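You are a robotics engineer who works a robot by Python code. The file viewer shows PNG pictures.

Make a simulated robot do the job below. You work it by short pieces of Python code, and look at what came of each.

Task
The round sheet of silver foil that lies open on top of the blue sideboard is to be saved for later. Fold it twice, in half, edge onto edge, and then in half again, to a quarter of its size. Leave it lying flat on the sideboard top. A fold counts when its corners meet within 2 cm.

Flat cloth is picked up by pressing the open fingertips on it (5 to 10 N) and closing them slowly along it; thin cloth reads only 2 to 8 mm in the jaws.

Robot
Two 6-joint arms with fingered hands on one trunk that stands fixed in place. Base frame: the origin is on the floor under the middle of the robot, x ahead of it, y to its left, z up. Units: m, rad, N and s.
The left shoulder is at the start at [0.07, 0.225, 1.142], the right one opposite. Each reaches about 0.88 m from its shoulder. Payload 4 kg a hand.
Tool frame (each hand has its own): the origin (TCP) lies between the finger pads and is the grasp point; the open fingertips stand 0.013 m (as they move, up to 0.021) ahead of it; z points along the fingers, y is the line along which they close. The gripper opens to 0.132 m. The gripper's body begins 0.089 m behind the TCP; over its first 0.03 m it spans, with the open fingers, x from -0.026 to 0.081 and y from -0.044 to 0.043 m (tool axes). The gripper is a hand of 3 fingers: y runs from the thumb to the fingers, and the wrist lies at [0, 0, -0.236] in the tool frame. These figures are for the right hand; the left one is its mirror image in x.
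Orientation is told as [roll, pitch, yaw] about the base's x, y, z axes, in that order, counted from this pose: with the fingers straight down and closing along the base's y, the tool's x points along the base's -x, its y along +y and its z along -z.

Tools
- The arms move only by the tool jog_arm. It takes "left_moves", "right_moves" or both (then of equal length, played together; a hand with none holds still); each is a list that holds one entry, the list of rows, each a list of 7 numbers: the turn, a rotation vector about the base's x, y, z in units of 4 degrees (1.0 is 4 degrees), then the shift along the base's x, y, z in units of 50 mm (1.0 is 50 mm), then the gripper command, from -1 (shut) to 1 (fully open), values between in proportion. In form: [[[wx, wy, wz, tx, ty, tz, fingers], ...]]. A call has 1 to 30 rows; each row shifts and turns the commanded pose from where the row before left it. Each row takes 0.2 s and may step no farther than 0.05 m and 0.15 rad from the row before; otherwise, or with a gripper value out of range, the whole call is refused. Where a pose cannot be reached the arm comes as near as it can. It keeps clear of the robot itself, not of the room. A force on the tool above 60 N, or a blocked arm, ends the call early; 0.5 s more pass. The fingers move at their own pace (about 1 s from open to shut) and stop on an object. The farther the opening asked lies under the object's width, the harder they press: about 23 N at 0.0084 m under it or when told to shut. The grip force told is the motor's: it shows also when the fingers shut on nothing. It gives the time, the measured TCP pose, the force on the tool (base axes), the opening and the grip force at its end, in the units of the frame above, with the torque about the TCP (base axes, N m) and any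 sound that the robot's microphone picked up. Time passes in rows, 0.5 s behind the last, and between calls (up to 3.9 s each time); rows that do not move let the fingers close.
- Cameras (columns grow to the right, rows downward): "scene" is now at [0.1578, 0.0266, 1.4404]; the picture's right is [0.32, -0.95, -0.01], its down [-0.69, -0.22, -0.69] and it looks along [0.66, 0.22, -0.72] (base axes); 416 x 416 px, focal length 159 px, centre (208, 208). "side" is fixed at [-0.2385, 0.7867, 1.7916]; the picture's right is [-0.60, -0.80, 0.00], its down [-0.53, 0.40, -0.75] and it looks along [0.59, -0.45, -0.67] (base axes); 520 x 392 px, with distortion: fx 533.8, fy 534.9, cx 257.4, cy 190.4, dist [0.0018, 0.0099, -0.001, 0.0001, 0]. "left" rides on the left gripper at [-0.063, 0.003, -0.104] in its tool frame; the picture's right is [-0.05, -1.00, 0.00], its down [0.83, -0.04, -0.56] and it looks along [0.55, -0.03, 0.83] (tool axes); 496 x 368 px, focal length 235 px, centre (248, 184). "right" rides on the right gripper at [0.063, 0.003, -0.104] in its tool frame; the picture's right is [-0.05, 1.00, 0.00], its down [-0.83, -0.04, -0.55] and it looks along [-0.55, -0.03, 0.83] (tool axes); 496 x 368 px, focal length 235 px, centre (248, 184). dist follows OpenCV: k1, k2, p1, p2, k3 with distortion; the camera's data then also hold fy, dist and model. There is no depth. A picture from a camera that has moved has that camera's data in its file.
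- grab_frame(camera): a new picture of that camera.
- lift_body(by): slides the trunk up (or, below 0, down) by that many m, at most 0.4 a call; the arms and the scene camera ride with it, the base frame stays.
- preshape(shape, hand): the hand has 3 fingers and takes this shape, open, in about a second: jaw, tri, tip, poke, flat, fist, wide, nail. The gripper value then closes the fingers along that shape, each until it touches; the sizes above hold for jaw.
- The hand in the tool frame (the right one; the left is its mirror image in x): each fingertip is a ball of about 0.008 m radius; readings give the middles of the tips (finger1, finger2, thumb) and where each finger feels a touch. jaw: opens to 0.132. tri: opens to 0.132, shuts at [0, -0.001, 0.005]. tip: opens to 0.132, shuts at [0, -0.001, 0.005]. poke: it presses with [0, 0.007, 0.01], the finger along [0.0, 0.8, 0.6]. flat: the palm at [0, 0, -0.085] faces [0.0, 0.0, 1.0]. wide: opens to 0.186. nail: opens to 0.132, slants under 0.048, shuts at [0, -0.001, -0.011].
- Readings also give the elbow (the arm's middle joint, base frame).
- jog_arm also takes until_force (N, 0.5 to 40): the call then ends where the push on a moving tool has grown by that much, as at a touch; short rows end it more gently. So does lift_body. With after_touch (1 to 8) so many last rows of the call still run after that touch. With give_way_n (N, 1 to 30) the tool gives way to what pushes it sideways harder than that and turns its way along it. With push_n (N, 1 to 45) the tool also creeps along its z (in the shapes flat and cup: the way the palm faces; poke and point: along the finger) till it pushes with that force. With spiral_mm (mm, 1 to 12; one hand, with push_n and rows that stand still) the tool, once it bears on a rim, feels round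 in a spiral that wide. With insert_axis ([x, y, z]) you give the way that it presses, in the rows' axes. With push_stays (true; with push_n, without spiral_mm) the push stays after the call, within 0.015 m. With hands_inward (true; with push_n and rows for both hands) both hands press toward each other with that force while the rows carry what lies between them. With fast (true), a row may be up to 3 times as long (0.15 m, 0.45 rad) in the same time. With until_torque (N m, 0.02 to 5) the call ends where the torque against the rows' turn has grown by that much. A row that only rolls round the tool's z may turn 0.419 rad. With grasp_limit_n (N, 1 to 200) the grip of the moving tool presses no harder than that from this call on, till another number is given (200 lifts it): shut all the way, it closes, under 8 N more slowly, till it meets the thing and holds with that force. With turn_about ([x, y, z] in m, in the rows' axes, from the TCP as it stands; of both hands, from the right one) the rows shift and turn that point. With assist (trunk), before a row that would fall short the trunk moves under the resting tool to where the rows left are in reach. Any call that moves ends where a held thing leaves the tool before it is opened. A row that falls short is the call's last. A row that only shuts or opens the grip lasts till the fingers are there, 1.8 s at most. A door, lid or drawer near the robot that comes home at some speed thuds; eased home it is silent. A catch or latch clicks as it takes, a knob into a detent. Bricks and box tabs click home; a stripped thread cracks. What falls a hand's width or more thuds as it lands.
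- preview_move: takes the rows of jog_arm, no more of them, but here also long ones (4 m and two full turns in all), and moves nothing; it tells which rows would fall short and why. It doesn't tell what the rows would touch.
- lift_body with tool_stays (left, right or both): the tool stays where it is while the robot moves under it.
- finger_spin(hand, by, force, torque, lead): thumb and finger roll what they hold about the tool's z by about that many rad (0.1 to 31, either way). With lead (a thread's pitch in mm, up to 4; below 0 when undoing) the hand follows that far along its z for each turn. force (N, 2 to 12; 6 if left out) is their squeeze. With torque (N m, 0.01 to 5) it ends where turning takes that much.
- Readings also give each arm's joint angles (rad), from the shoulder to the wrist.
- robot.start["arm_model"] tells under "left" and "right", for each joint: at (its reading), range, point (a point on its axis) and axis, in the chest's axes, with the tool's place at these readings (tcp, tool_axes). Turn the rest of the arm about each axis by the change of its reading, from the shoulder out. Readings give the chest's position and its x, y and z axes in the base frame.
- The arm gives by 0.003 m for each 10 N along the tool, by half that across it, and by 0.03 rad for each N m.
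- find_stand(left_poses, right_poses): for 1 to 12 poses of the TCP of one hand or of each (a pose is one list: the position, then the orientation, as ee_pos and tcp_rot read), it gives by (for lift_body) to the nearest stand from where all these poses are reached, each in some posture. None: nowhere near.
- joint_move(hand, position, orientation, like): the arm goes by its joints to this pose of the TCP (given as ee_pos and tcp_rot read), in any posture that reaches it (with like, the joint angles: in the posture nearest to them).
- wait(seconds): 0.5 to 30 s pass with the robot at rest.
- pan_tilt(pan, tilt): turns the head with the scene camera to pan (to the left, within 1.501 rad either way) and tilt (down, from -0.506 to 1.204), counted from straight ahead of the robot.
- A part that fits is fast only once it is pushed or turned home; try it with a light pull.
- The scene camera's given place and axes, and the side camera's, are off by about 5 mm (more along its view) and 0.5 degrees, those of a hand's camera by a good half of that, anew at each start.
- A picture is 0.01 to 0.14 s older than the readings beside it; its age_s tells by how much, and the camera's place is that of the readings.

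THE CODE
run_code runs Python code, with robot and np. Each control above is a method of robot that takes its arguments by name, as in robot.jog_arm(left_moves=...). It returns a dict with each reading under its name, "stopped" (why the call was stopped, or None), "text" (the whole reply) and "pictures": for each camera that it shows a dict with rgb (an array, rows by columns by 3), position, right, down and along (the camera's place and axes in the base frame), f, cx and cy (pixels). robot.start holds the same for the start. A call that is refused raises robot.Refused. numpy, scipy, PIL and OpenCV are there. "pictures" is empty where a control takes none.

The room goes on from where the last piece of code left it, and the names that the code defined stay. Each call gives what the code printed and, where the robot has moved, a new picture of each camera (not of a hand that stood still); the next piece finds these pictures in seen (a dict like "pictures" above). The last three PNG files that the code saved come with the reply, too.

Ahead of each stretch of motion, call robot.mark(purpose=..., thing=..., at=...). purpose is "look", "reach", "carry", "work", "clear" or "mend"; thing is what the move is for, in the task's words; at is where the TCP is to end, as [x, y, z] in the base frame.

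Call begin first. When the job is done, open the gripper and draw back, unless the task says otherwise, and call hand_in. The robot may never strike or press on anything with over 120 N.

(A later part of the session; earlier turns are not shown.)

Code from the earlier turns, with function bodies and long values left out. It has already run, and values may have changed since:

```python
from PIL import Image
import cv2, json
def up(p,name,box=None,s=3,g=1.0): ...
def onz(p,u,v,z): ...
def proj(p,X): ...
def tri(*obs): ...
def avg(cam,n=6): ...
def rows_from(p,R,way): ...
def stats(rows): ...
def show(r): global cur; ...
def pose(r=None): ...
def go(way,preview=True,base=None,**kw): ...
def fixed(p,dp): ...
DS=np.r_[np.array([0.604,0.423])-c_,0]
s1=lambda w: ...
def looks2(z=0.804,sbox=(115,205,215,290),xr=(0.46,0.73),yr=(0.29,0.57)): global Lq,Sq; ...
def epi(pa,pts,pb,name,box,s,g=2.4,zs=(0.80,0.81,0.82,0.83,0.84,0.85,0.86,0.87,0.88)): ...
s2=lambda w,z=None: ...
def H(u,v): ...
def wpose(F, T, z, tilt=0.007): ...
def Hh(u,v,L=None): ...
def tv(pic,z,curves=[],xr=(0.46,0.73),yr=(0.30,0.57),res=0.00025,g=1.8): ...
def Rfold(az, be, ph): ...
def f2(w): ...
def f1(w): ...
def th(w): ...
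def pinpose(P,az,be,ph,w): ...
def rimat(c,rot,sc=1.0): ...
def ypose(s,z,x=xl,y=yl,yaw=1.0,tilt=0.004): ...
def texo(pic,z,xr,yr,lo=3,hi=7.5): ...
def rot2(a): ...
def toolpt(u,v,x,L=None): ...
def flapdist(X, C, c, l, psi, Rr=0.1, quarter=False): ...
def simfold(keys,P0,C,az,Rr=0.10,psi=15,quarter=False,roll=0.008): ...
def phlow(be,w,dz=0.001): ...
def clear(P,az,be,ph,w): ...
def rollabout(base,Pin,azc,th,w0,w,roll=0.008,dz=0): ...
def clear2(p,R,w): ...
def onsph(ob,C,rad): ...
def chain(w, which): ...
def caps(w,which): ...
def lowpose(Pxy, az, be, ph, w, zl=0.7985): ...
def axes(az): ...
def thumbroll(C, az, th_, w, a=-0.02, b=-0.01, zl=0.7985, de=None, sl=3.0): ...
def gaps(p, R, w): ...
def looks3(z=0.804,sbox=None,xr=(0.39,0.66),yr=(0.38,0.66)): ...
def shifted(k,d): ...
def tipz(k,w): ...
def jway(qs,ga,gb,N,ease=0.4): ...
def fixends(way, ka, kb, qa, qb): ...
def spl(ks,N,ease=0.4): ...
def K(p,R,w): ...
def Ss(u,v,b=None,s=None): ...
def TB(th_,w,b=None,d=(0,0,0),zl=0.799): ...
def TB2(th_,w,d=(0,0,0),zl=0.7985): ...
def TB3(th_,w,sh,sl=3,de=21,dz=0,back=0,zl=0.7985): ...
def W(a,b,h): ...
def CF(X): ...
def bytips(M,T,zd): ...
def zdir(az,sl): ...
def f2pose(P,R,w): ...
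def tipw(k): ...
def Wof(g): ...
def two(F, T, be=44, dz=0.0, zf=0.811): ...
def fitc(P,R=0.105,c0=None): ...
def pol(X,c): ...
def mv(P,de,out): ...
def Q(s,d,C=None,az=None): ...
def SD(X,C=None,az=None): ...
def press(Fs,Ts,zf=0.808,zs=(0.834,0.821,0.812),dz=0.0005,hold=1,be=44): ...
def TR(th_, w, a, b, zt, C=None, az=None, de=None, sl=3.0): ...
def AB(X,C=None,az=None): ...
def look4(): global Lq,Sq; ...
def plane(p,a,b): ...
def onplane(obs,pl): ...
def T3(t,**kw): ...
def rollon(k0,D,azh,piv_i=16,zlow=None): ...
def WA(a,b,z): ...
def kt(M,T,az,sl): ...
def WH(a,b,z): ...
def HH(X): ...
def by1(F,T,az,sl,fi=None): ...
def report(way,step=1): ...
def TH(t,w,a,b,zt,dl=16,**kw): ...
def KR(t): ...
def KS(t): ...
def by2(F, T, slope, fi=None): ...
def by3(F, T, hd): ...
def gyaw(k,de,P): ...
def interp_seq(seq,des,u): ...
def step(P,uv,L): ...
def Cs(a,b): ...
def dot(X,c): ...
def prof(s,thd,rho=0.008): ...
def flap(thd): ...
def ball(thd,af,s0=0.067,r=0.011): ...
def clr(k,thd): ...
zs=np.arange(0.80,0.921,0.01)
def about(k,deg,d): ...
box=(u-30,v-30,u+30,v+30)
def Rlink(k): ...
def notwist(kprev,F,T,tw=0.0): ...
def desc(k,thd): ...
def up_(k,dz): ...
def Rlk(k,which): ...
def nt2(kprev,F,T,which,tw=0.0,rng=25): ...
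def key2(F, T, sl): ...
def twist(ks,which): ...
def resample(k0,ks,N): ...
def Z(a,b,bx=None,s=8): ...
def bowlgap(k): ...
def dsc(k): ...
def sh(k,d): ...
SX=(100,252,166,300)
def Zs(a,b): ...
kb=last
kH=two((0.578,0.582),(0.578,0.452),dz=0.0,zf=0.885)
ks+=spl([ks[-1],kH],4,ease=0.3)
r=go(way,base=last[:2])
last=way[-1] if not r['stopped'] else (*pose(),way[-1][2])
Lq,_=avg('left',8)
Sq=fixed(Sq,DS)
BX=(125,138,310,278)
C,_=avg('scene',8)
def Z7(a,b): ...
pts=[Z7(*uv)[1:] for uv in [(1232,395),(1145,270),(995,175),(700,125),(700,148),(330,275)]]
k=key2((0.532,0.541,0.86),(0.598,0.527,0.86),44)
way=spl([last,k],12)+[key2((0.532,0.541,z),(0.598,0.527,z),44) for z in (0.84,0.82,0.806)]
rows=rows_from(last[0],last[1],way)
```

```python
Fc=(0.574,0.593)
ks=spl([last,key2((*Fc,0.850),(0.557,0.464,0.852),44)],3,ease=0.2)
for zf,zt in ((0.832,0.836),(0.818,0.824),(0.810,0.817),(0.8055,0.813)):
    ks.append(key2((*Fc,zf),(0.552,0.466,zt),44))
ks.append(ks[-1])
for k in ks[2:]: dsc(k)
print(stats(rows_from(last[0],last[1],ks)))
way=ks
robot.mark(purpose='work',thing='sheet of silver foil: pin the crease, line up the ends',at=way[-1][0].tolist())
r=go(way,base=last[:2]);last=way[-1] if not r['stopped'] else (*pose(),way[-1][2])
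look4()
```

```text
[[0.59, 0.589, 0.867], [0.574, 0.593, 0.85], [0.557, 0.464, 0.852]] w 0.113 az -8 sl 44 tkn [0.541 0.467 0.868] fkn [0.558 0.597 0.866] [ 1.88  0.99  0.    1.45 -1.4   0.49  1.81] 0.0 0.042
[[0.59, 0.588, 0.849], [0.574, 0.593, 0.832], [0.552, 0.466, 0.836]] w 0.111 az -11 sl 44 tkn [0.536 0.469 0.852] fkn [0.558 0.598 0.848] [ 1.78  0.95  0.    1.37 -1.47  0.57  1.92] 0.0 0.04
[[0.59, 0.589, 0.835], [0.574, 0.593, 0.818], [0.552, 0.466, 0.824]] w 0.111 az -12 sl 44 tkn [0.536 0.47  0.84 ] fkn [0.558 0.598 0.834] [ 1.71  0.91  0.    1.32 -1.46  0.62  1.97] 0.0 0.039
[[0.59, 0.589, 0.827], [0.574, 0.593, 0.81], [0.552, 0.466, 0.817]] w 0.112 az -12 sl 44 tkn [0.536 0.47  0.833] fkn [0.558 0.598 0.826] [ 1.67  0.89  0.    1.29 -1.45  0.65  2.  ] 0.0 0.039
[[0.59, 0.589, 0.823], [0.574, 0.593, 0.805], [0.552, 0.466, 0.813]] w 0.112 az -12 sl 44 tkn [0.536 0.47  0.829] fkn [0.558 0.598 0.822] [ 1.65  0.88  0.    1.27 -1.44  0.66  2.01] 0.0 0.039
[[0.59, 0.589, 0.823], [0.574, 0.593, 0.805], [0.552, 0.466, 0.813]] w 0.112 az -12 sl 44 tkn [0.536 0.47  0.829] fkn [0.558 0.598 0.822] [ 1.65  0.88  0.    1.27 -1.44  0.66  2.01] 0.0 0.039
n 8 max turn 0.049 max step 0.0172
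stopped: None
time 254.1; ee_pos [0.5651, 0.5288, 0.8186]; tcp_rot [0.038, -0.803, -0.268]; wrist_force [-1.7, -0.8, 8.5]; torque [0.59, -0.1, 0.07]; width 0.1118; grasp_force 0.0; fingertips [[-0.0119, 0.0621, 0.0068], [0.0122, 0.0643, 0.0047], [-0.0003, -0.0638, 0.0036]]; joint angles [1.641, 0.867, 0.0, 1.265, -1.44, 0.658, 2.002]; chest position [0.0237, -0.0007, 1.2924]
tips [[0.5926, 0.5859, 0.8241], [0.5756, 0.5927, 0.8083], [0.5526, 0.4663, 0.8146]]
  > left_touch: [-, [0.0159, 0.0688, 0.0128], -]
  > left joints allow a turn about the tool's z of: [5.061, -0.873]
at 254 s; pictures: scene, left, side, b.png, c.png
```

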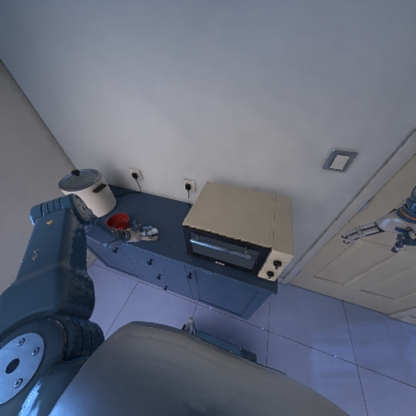

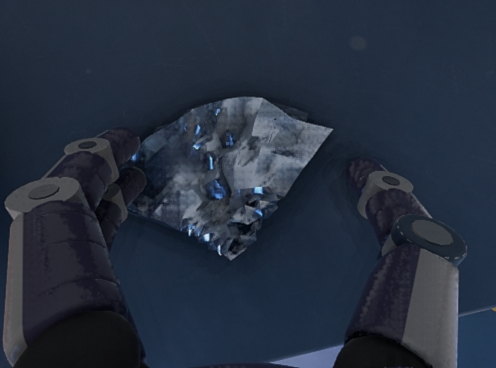

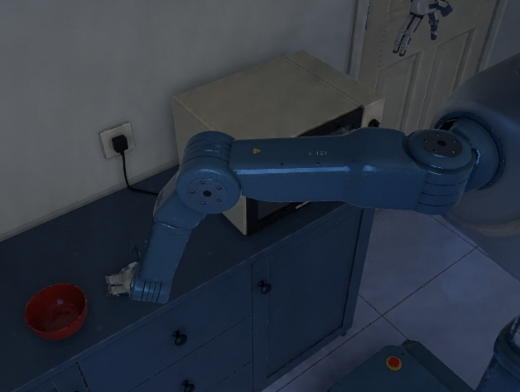

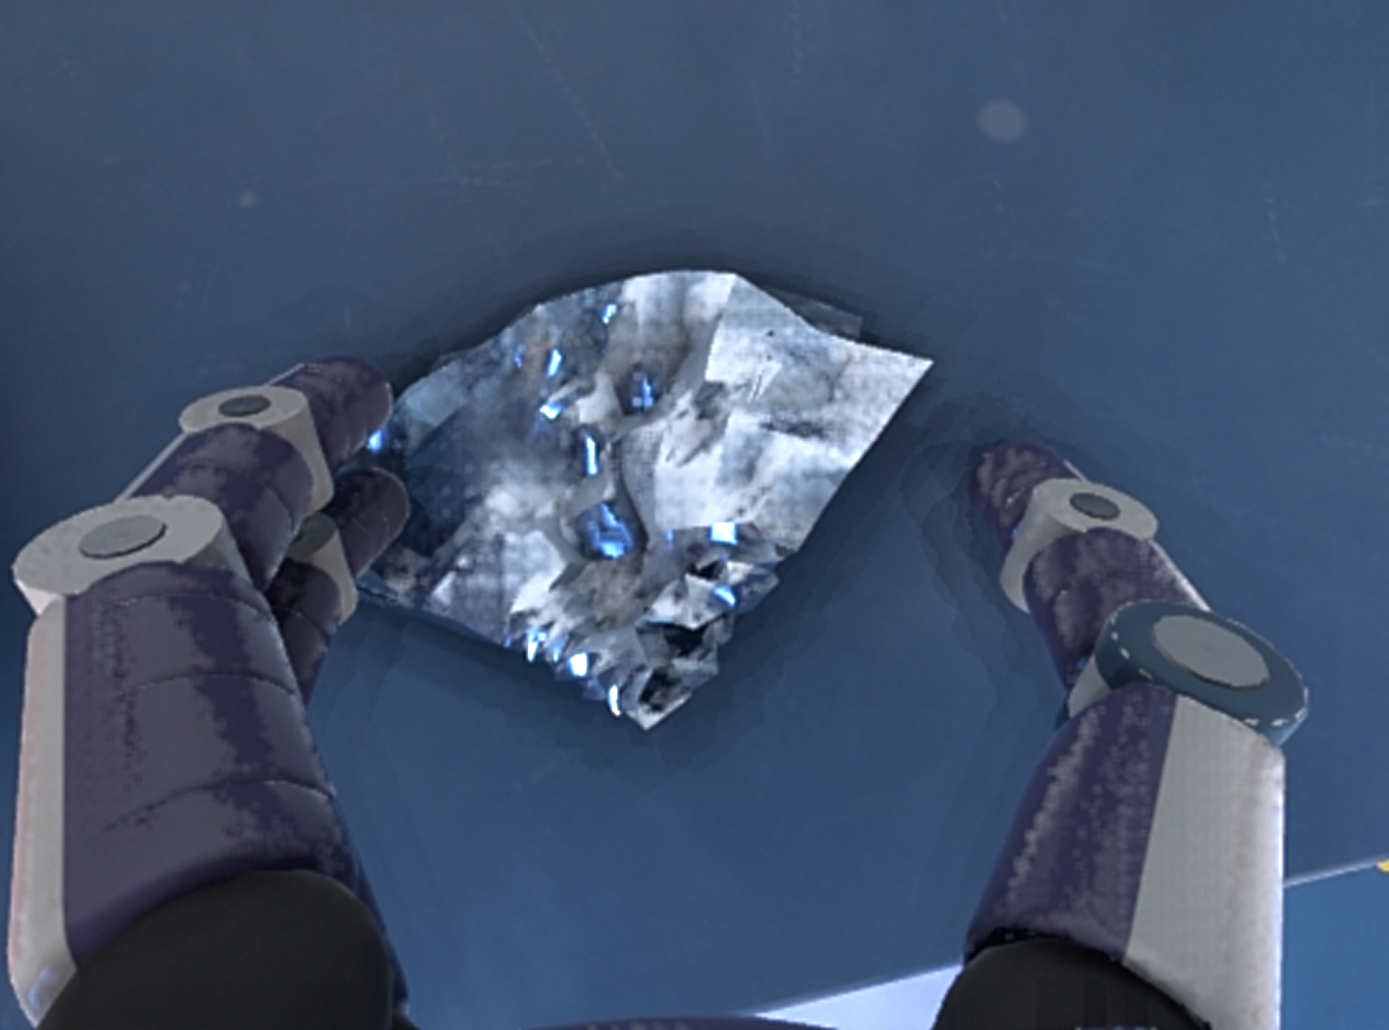

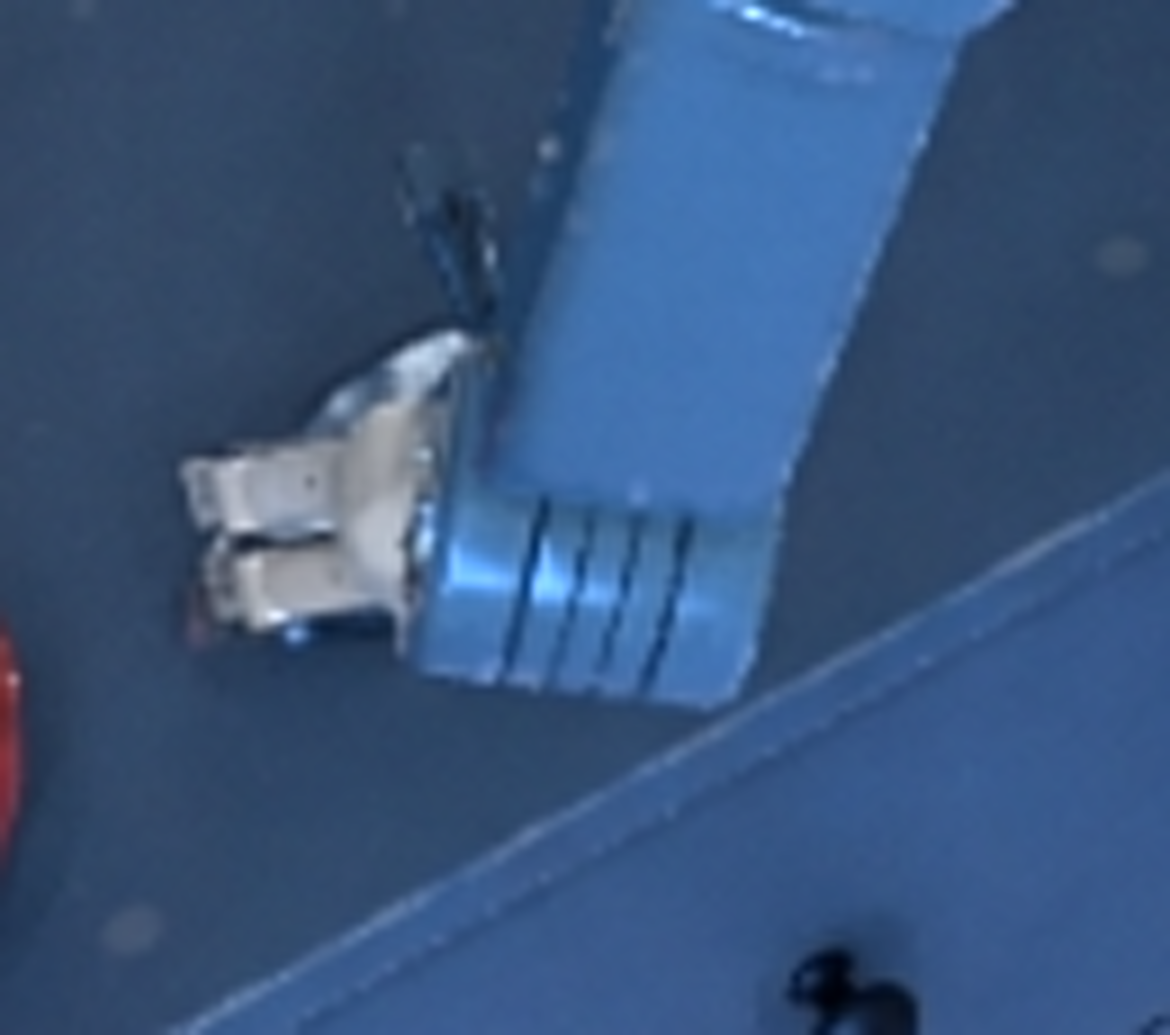

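```python
print(Lq['position'])
P_=[(933,361),(862,316),(857,340),(865,455),(798,552),(645,729),(735,273),(778,580)]
for uv in P_:
    print(uv,[onz(*Hh(*uv),z).round(4).tolist() for z in (0.806,0.812,0.82,0.83)])
C,_=avg('scene',8);epi(Lq,[Hh(*uv)[1:] for uv in P_[:2]+P_[3:7]],C,'d.png',box,16,g=1.6,zs=zs[:5])
Lq,_=avg('left',8);up(Lq,'b.png',box=(240,80,390,230),s=8,g=2.2)
```

```text
[0.5335 0.5349 0.9361]
(933, 361) [[0.584, 0.471, 0.806], [0.5816, 0.4739, 0.812], [0.5785, 0.4779, 0.82], [0.5747, 0.4828, 0.83]]
(862, 316) [[0.5972, 0.4833, 0.806], [0.5942, 0.4857, 0.812], [0.5903, 0.4888, 0.82], [0.5854, 0.4928, 0.83]]
(857, 340) [[0.5919, 0.4858, 0.806], [0.5892, 0.488, 0.812], [0.5856, 0.4911, 0.82], [0.5811, 0.4948, 0.83]]
(865, 455) [[0.5665, 0.4907, 0.806], [0.565, 0.4927, 0.812], [0.5629, 0.4954, 0.82], [0.5604, 0.4988, 0.83]]
(798, 552) [[0.5495, 0.509, 0.806], [0.5488, 0.5102, 0.812], [0.5478, 0.5118, 0.82], [0.5465, 0.5138, 0.83]]
(645, 729) [[0.5224, 0.5453, 0.806], [0.5229, 0.5448, 0.812], [0.5236, 0.5442, 0.82], [0.5244, 0.5434, 0.83]]
(735, 273) [[0.6127, 0.5082, 0.806], [0.609, 0.5094, 0.812], [0.6042, 0.511, 0.82], [0.5981, 0.5131, 0.83]]
(778, 580) [[0.5448, 0.5142, 0.806], [0.5443, 0.5152, 0.812], [0.5436, 0.5165, 0.82], [0.5427, 0.5181, 0.83]]
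at 254 s; pictures: d.png, b.png
```

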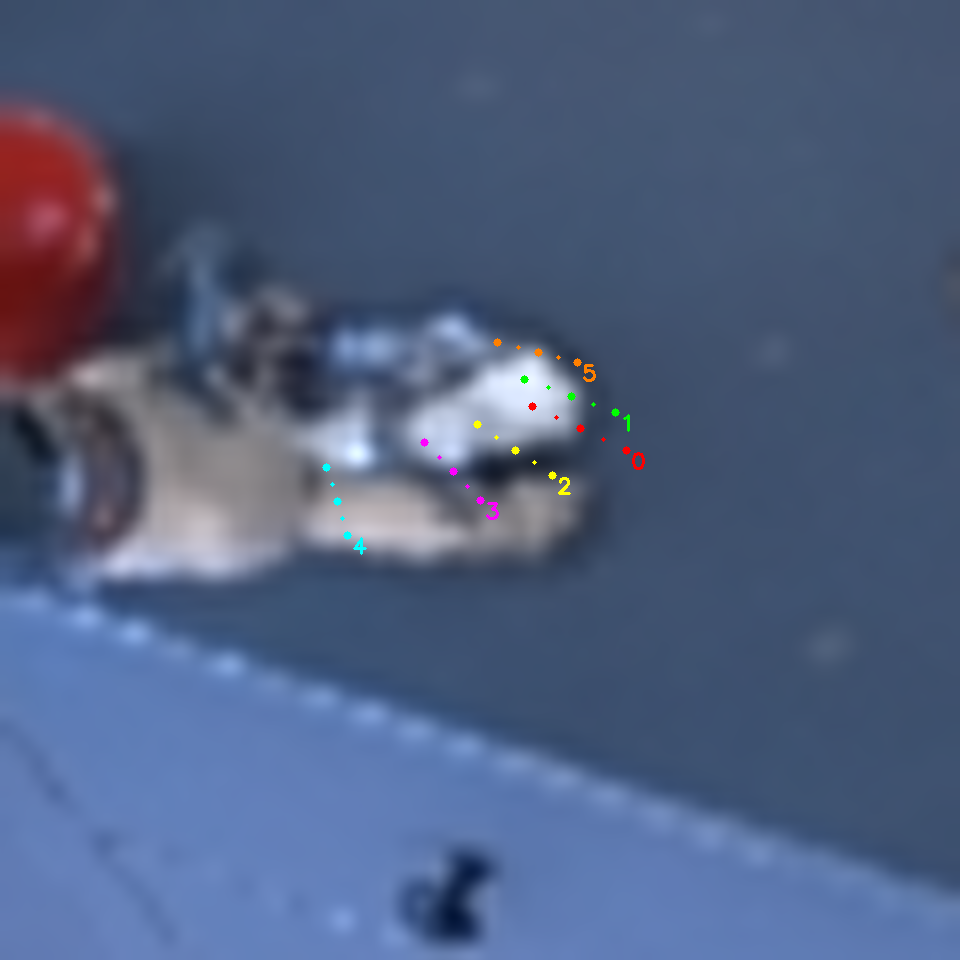

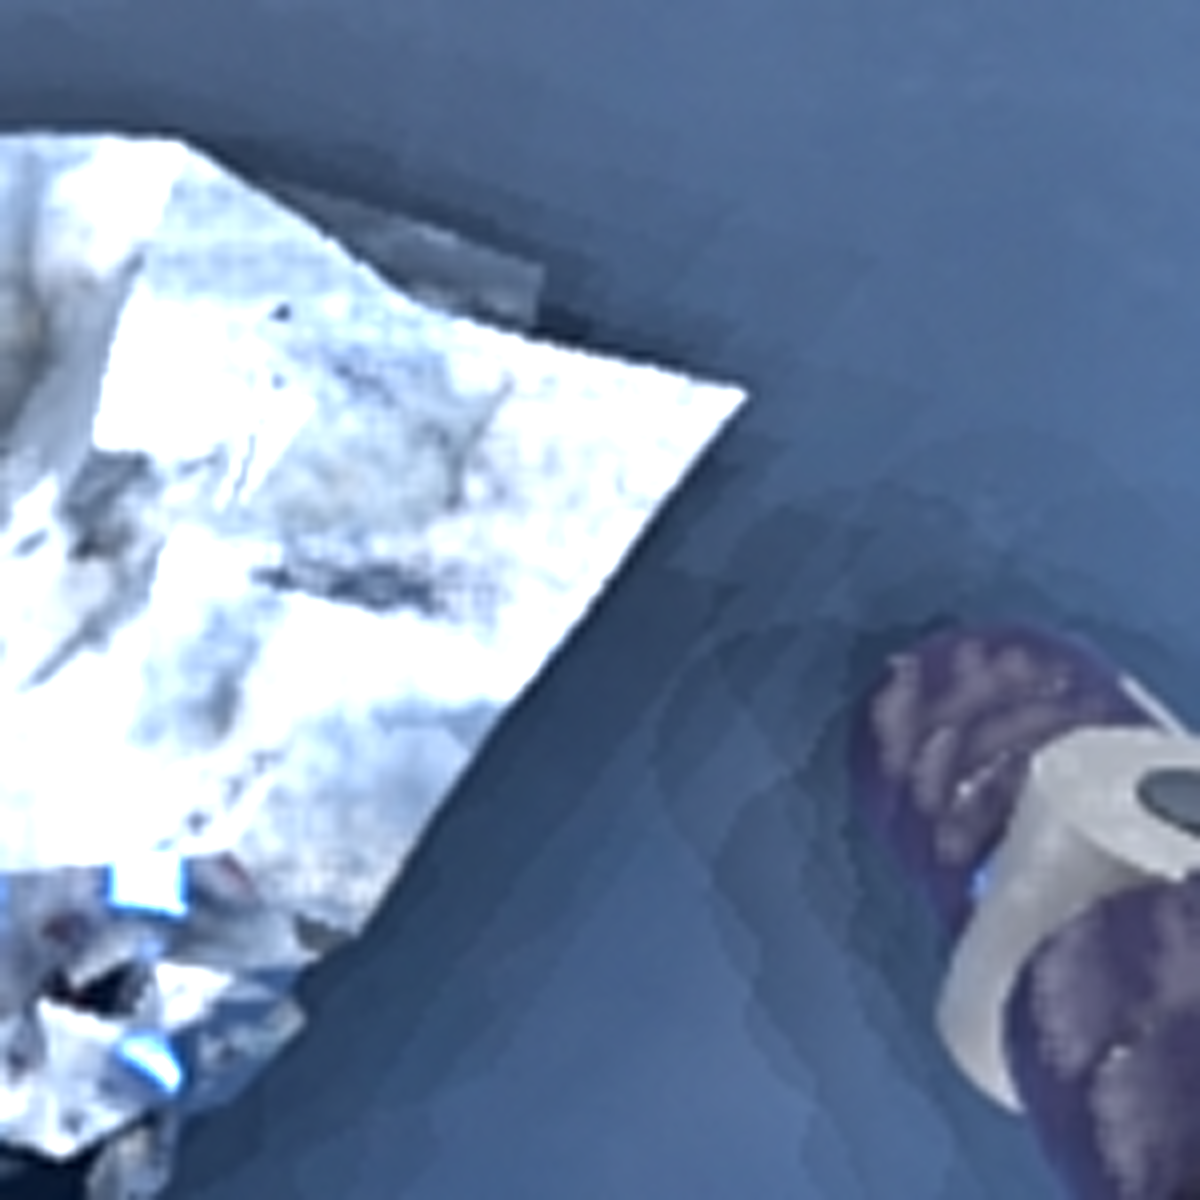

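```python
ks=[];k=last
for T_ in ((0.557,0.473,0.816),(0.563,0.480,0.817),(0.568,0.4845,0.817),(0.573,0.489,0.817),(0.577,0.4925,0.817)):
    k=nt2(k,(*Fc,0.805),T_,'f2',tw=0.6,rng=15);ks.append(k);dsc(k)
print(stats(rows_from(last[0],last[1],ks)))
```

```text
[[0.591, 0.59, 0.822], [0.574, 0.593, 0.805], [0.557, 0.473, 0.816]] w 0.104 az -13 sl 46 tkn [0.542 0.476 0.832] fkn [0.559 0.599 0.822] [ 1.66  0.87  0.    1.25 -1.52  0.61  2.13] 0.0 0.037
[[0.594, 0.59, 0.819], [0.574, 0.593, 0.805], [0.563, 0.48, 0.817]] w 0.097 az -14 sl 56 tkn [0.551 0.482 0.835] fkn [0.562 0.599 0.824] [ 1.72  0.84  0.    1.21 -1.86  0.45  2.51] 0.0 0.036
[[0.594, 0.591, 0.819], [0.574, 0.593, 0.805], [0.568, 0.484, 0.817]] w 0.092 az -12 sl 56 tkn [0.556 0.485 0.835] fkn [0.562 0.599 0.824] [ 1.72  0.83  0.    1.22 -1.82  0.43  2.51] 0.0 0.035
[[0.594, 0.592, 0.818], [0.574, 0.593, 0.805], [0.573, 0.489, 0.817]] w 0.087 az -10 sl 57 tkn [0.561 0.488 0.836] fkn [0.562 0.6   0.824] [ 1.72  0.82  0.    1.21 -1.86  0.4   2.6 ] 0.0 0.034
[[0.595, 0.592, 0.817], [0.574, 0.593, 0.805], [0.577, 0.493, 0.817]] w 0.084 az -9 sl 60 tkn [0.566 0.491 0.836] fkn [0.563 0.6   0.824] [ 1.72  0.8   0.    1.19 -2.01  0.37  2.8 ] 0.0 0.033
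n 5 max turn 0.166 max step 0.0055
at 254 s; pictures: none, as the robot has not moved
```

```python
ks=[key2((*Fc,0.805),T_,44) for T_ in ((0.557,0.473,0.816),(0.563,0.480,0.817),(0.568,0.4845,0.817),(0.573,0.489,0.817),(0.577,0.4925,0.817))]
print(twist([last]+ks,'f2'),stats(rows_from(last[0],last[1],ks)));dsc(ks[-1])
way=ks
robot.mark(purpose='work',thing='sheet of silver foil: line up the ends',at=way[-1][0].tolist())
r=go(way,base=last[:2]);last=way[-1] if not r['stopped'] else (*pose(),way[-1][2])
look4()
```

```text
[0.8 2.2 2.4 2.7 3.3] n 5 max turn 0.042 max step 0.0047
[[0.591, 0.593, 0.822], [0.574, 0.593, 0.805], [0.577, 0.492, 0.817]] w 0.084 az -4 sl 44 tkn [0.561 0.49  0.832] fkn [0.558 0.6   0.821] [ 1.66  0.85  0.    1.29 -1.24  0.61  2.02] 0.0 0.035
stopped: None
time 255.6; ee_pos [0.5771, 0.5449, 0.8205]; tcp_rot [-0.022, -0.802, -0.042]; wrist_force [-0.3, 5.1, 12.5]; torque [0.49, 0.03, 0.03]; width 0.0395; grasp_force 3.3; fingertips [[-0.012, 0.0237, 0.0039], [0.0121, 0.0295, 0.0038], [-0.0008, -0.023, 0.0024]]; joint angles [1.653, 0.846, 0.0, 1.274, -1.264, 0.597, 2.028]; chest position [0.0238, -0.0003, 1.2924]
tips [[0.5896, 0.568, 0.8261], [0.5731, 0.5745, 0.8087], [0.578, 0.5218, 0.8198]]
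  > left_touch: [-, [0.016, 0.0306, 0.0128], -]
  > left joints allow a turn about the tool's z of: [5.061, -0.873]
at 256 s; pictures: scene, left, side, b.png, c.png
```

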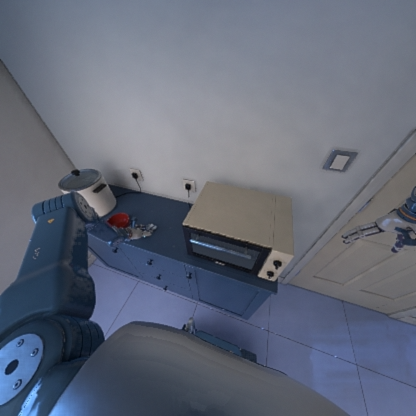

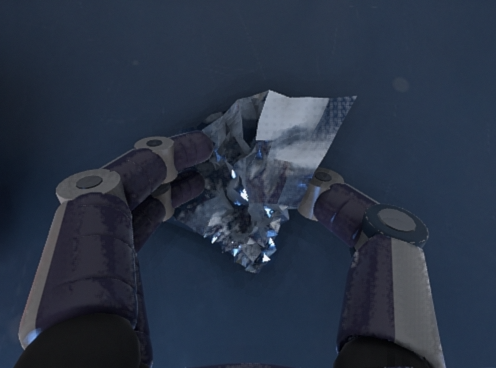

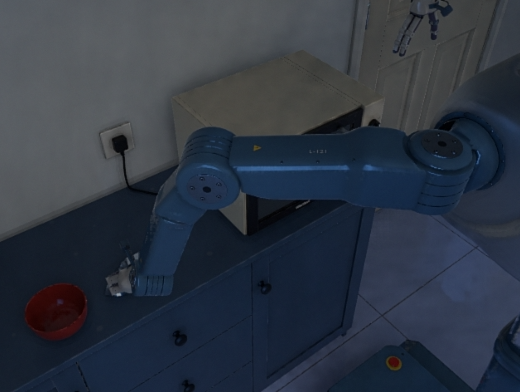

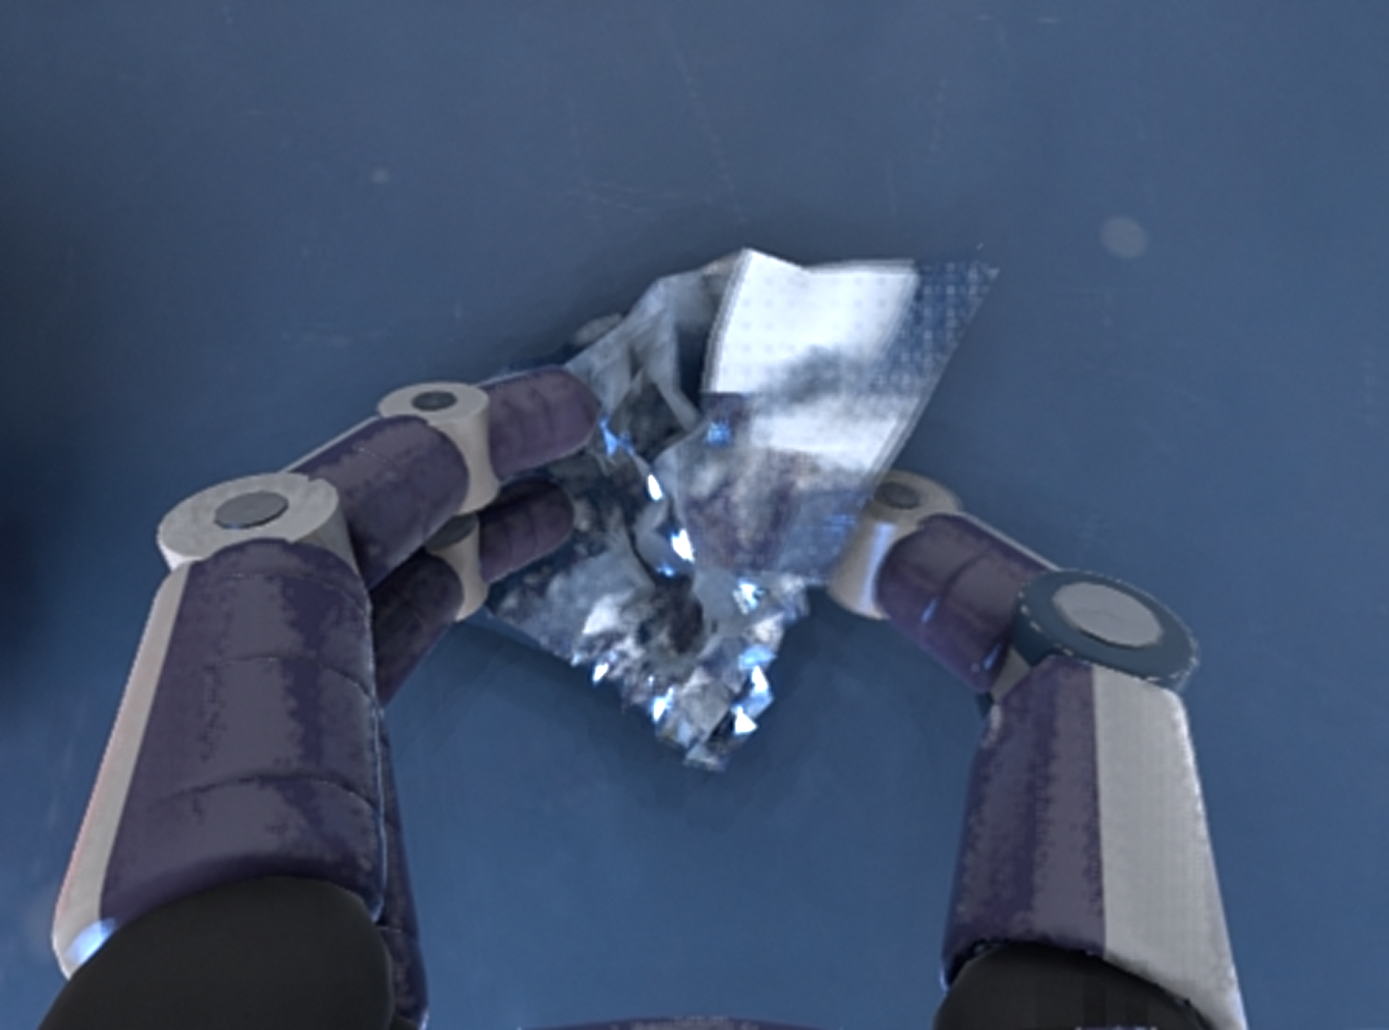

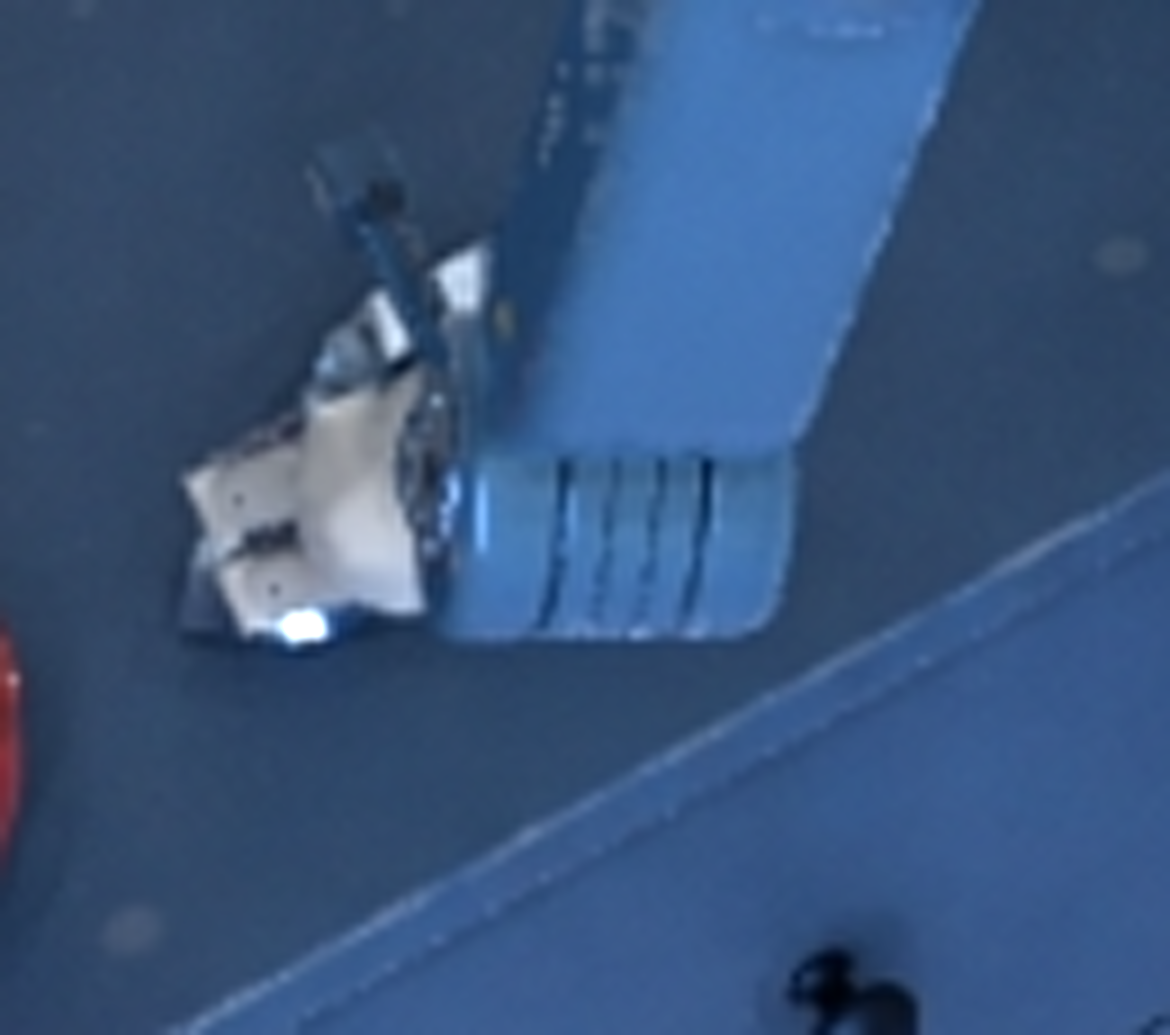

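```python
f=robot.grab_frame(camera='left');print({k:f[k] for k in f if k.startswith('left_') or k=='time'})
print(np.array(rows_from(*pose(),way))[:,6],[round(Wof(k[2]),4) for k in way])
Lq,_=avg('left',6);up(Lq,'b.png',box=(150,70,380,290),s=5,g=2.0)
C,_=avg('scene',8);up(C,'d.png',box=box,s=16,g=1.7)
```

```text
{}
[ 0.11938991  0.03800146 -0.01434654 -0.06446443 -0.10166918] [0.1041, 0.0965, 0.0917, 0.087, 0.0835]
at 256 s; pictures: b.png, d.png
```

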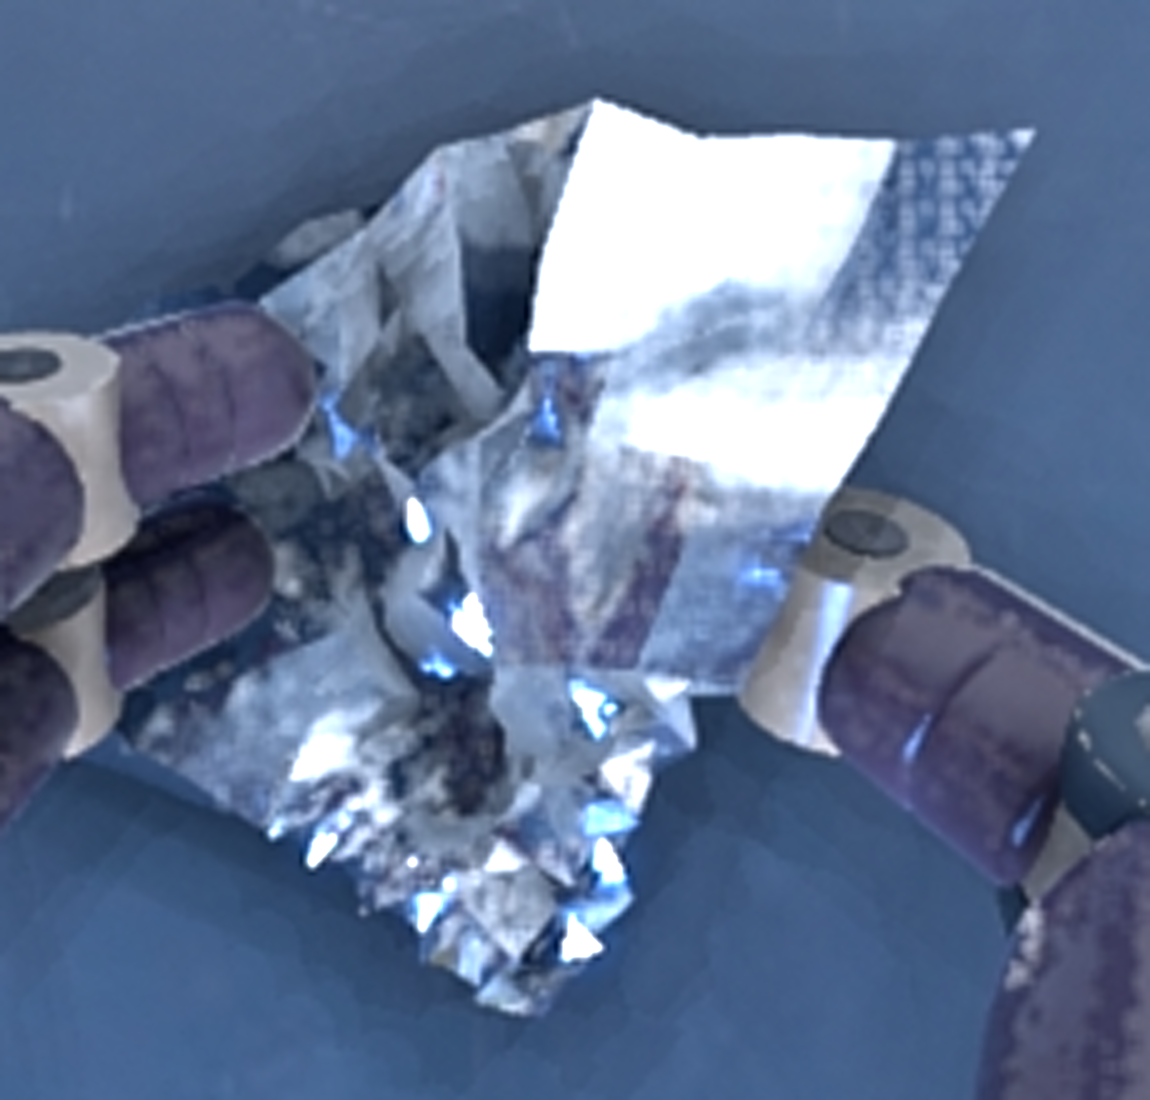

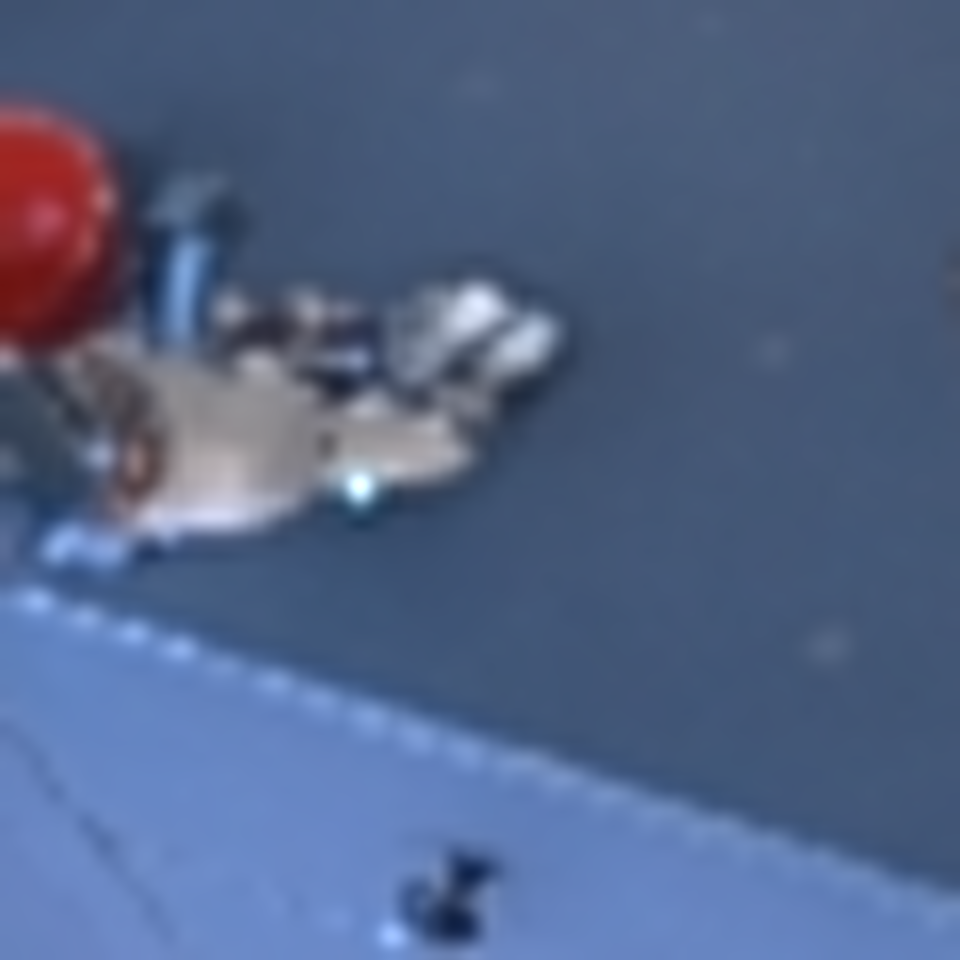

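```python
BX=(150,70,380,290)
def Z5(a,b): return Z(a,b,BX,5)
print(Lq['position'])
for nm,uv in [('far',(1035,128)),('pleat',(597,98)),('kink',(830,495)),('e',(740,693)),('be',(695,745)),('be',(650,790)),('apex',(530,1015)),('cr',(120,740)),('cr',(275,835)),('brim',(355,210)),('rim',(437,150))]:
    print(nm,uv,[onz(*Z5(*uv),z).round(4).tolist() for z in (0.808,0.82,0.835,0.85)])
for X in ([0.594,0.466,0.808],[0.596,0.484,0.808],[0.602,0.49,0.808],[0.578,0.522,0.82]):
    print(X,((proj(Lq,np.array([X]))[0]+.5-BX[:2])*5).round())
pts=[Z5(*uv)[1:] for uv in [(1035,128),(597,98),(437,150),(830,495),(530,1015),(355,210)]]
epi(Lq,pts,C,'d.png',box,16,g=1.7,zs=zs[:7])
Sq,_=avg('side',8);Sq=fixed(Sq,DS);epi(Lq,pts,Sq,'c.png',(100,240,166,300),18,zs=zs[:7],g=2.6)
```

```text
[0.5452 0.5497 0.9404]
far (1035, 128) [[0.6314, 0.4708, 0.808], [0.6236, 0.4779, 0.82], [0.6138, 0.4869, 0.835], [0.604, 0.4958, 0.85]]
pleat (597, 98) [[0.6348, 0.5275, 0.808], [0.6267, 0.5295, 0.82], [0.6165, 0.5321, 0.835], [0.6064, 0.5346, 0.85]]
kink (830, 495) [[0.5824, 0.5017, 0.808], [0.579, 0.506, 0.82], [0.5748, 0.5115, 0.835], [0.5706, 0.5169, 0.85]]
e (740, 693) [[0.559, 0.5141, 0.808], [0.5578, 0.5173, 0.82], [0.5562, 0.5213, 0.835], [0.5546, 0.5254, 0.85]]
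be (695, 745) [[0.5532, 0.5196, 0.808], [0.5525, 0.5223, 0.82], [0.5516, 0.5257, 0.835], [0.5507, 0.5291, 0.85]]
be (650, 790) [[0.5483, 0.525, 0.808], [0.5481, 0.5272, 0.82], [0.5477, 0.53, 0.835], [0.5473, 0.5328, 0.85]]
apex (530, 1015) [[0.5249, 0.539, 0.808], [0.5268, 0.54, 0.82], [0.5291, 0.5412, 0.835], [0.5314, 0.5424, 0.85]]
cr (120, 740) [[0.5549, 0.5835, 0.808], [0.554, 0.5805, 0.82], [0.5529, 0.5766, 0.835], [0.5518, 0.5728, 0.85]]
cr (275, 835) [[0.5443, 0.5664, 0.808], [0.5444, 0.5649, 0.82], [0.5445, 0.563, 0.835], [0.5446, 0.5611, 0.85]]
brim (355, 210) [[0.619, 0.558, 0.808], [0.6123, 0.5573, 0.82], [0.6039, 0.5563, 0.835], [0.5956, 0.5554, 0.85]]
rim (437, 150) [[0.6273, 0.5479, 0.808], [0.6198, 0.5481, 0.82], [0.6105, 0.5483, 0.835], [0.6012, 0.5485, 0.85]]
[0.594, 0.466, 0.808] [1109.  403.]
[0.596, 0.484, 0.808] [964. 388.]
[0.602, 0.49, 0.808] [911. 341.]
[0.578, 0.522, 0.82] [685. 506.]
at 256 s; pictures: d.png, c.png
```

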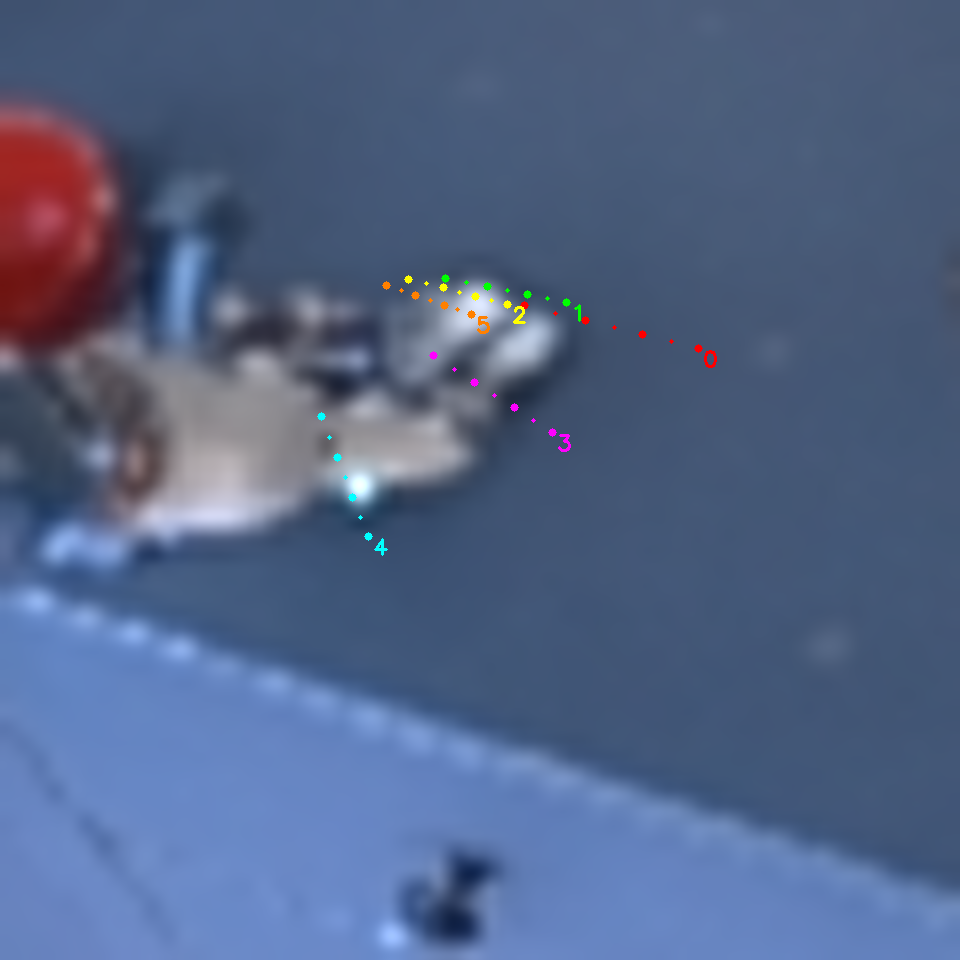

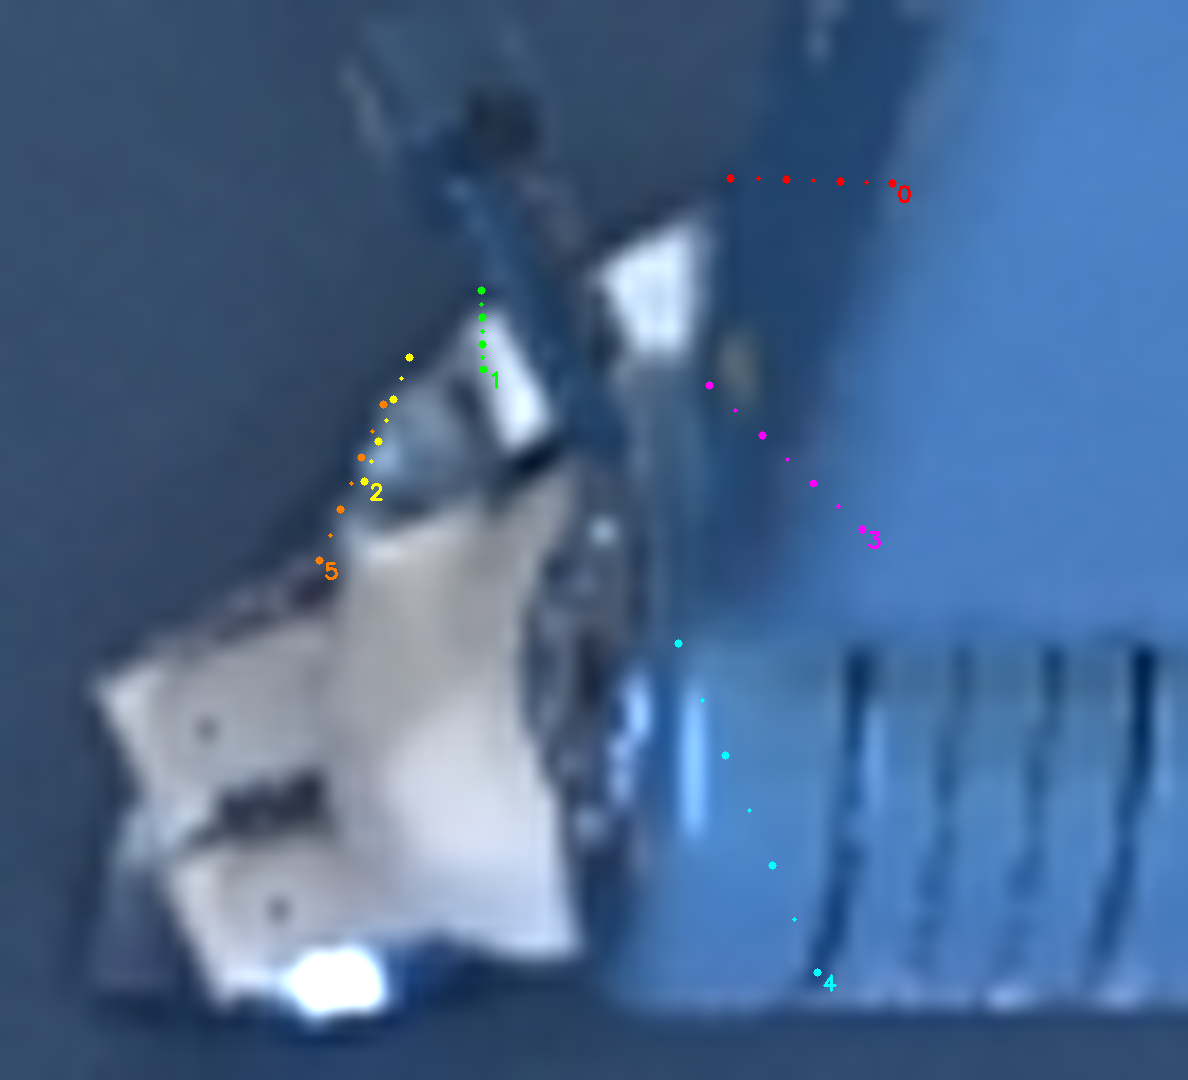

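```python
C,_=avg('scene',16)
for uv in [(560,328),(545,358),(505,376),(490,368),(530,315)]:
    print(uv,[onz(*Cs(*uv),z).round(4).tolist() for z in (0.808,0.82,0.835)])
bx=(box[0]+18,box[1]+12,box[0]+42,box[1]+34)
im=np.clip(cv2.resize(np.asarray(C['rgb'])[bx[1]:bx[3],bx[0]:bx[2]],None,fx=44,fy=44,interpolation=cv2.INTER_LANCZOS4)*1.7,0,255).astype(np.uint8)
def dot2(X,c):
    for a,b in (proj(C,np.atleast_2d(X))+0.5-bx[:2])*44: cv2.circle(im,(int(a),int(b)),7,c,-1)
p,R=pose();w=cur['left_width'];ch=chain(w,'t');dot2(p+ch[:3,:3]@R.T,(255,0,0))
dot2(np.array([onz(*Z5(1035,128),0.853),onz(*Z5(597,98),0.845),onz(*Z5(830,495),0.842),onz(*Z5(890,142),0.84),onz(*Z5(700,132),0.835)]),(0,255,0))
Image.fromarray(im).save('d.png')
```

```text
(560, 328) [[0.626, 0.5217, 0.808], [0.6189, 0.5141, 0.82], [0.6099, 0.5046, 0.835]]
(545, 358) [[0.6117, 0.5195, 0.808], [0.6047, 0.512, 0.82], [0.596, 0.5025, 0.835]]
(505, 376) [[0.5995, 0.5295, 0.808], [0.5927, 0.5217, 0.82], [0.5842, 0.5121, 0.835]]
(490, 368) [[0.601, 0.5369, 0.808], [0.5942, 0.5291, 0.82], [0.5857, 0.5193, 0.835]]
(530, 315) [[0.6279, 0.5361, 0.808], [0.6207, 0.5283, 0.82], [0.6117, 0.5185, 0.835]]
at 256 s; pictures: d.png
```

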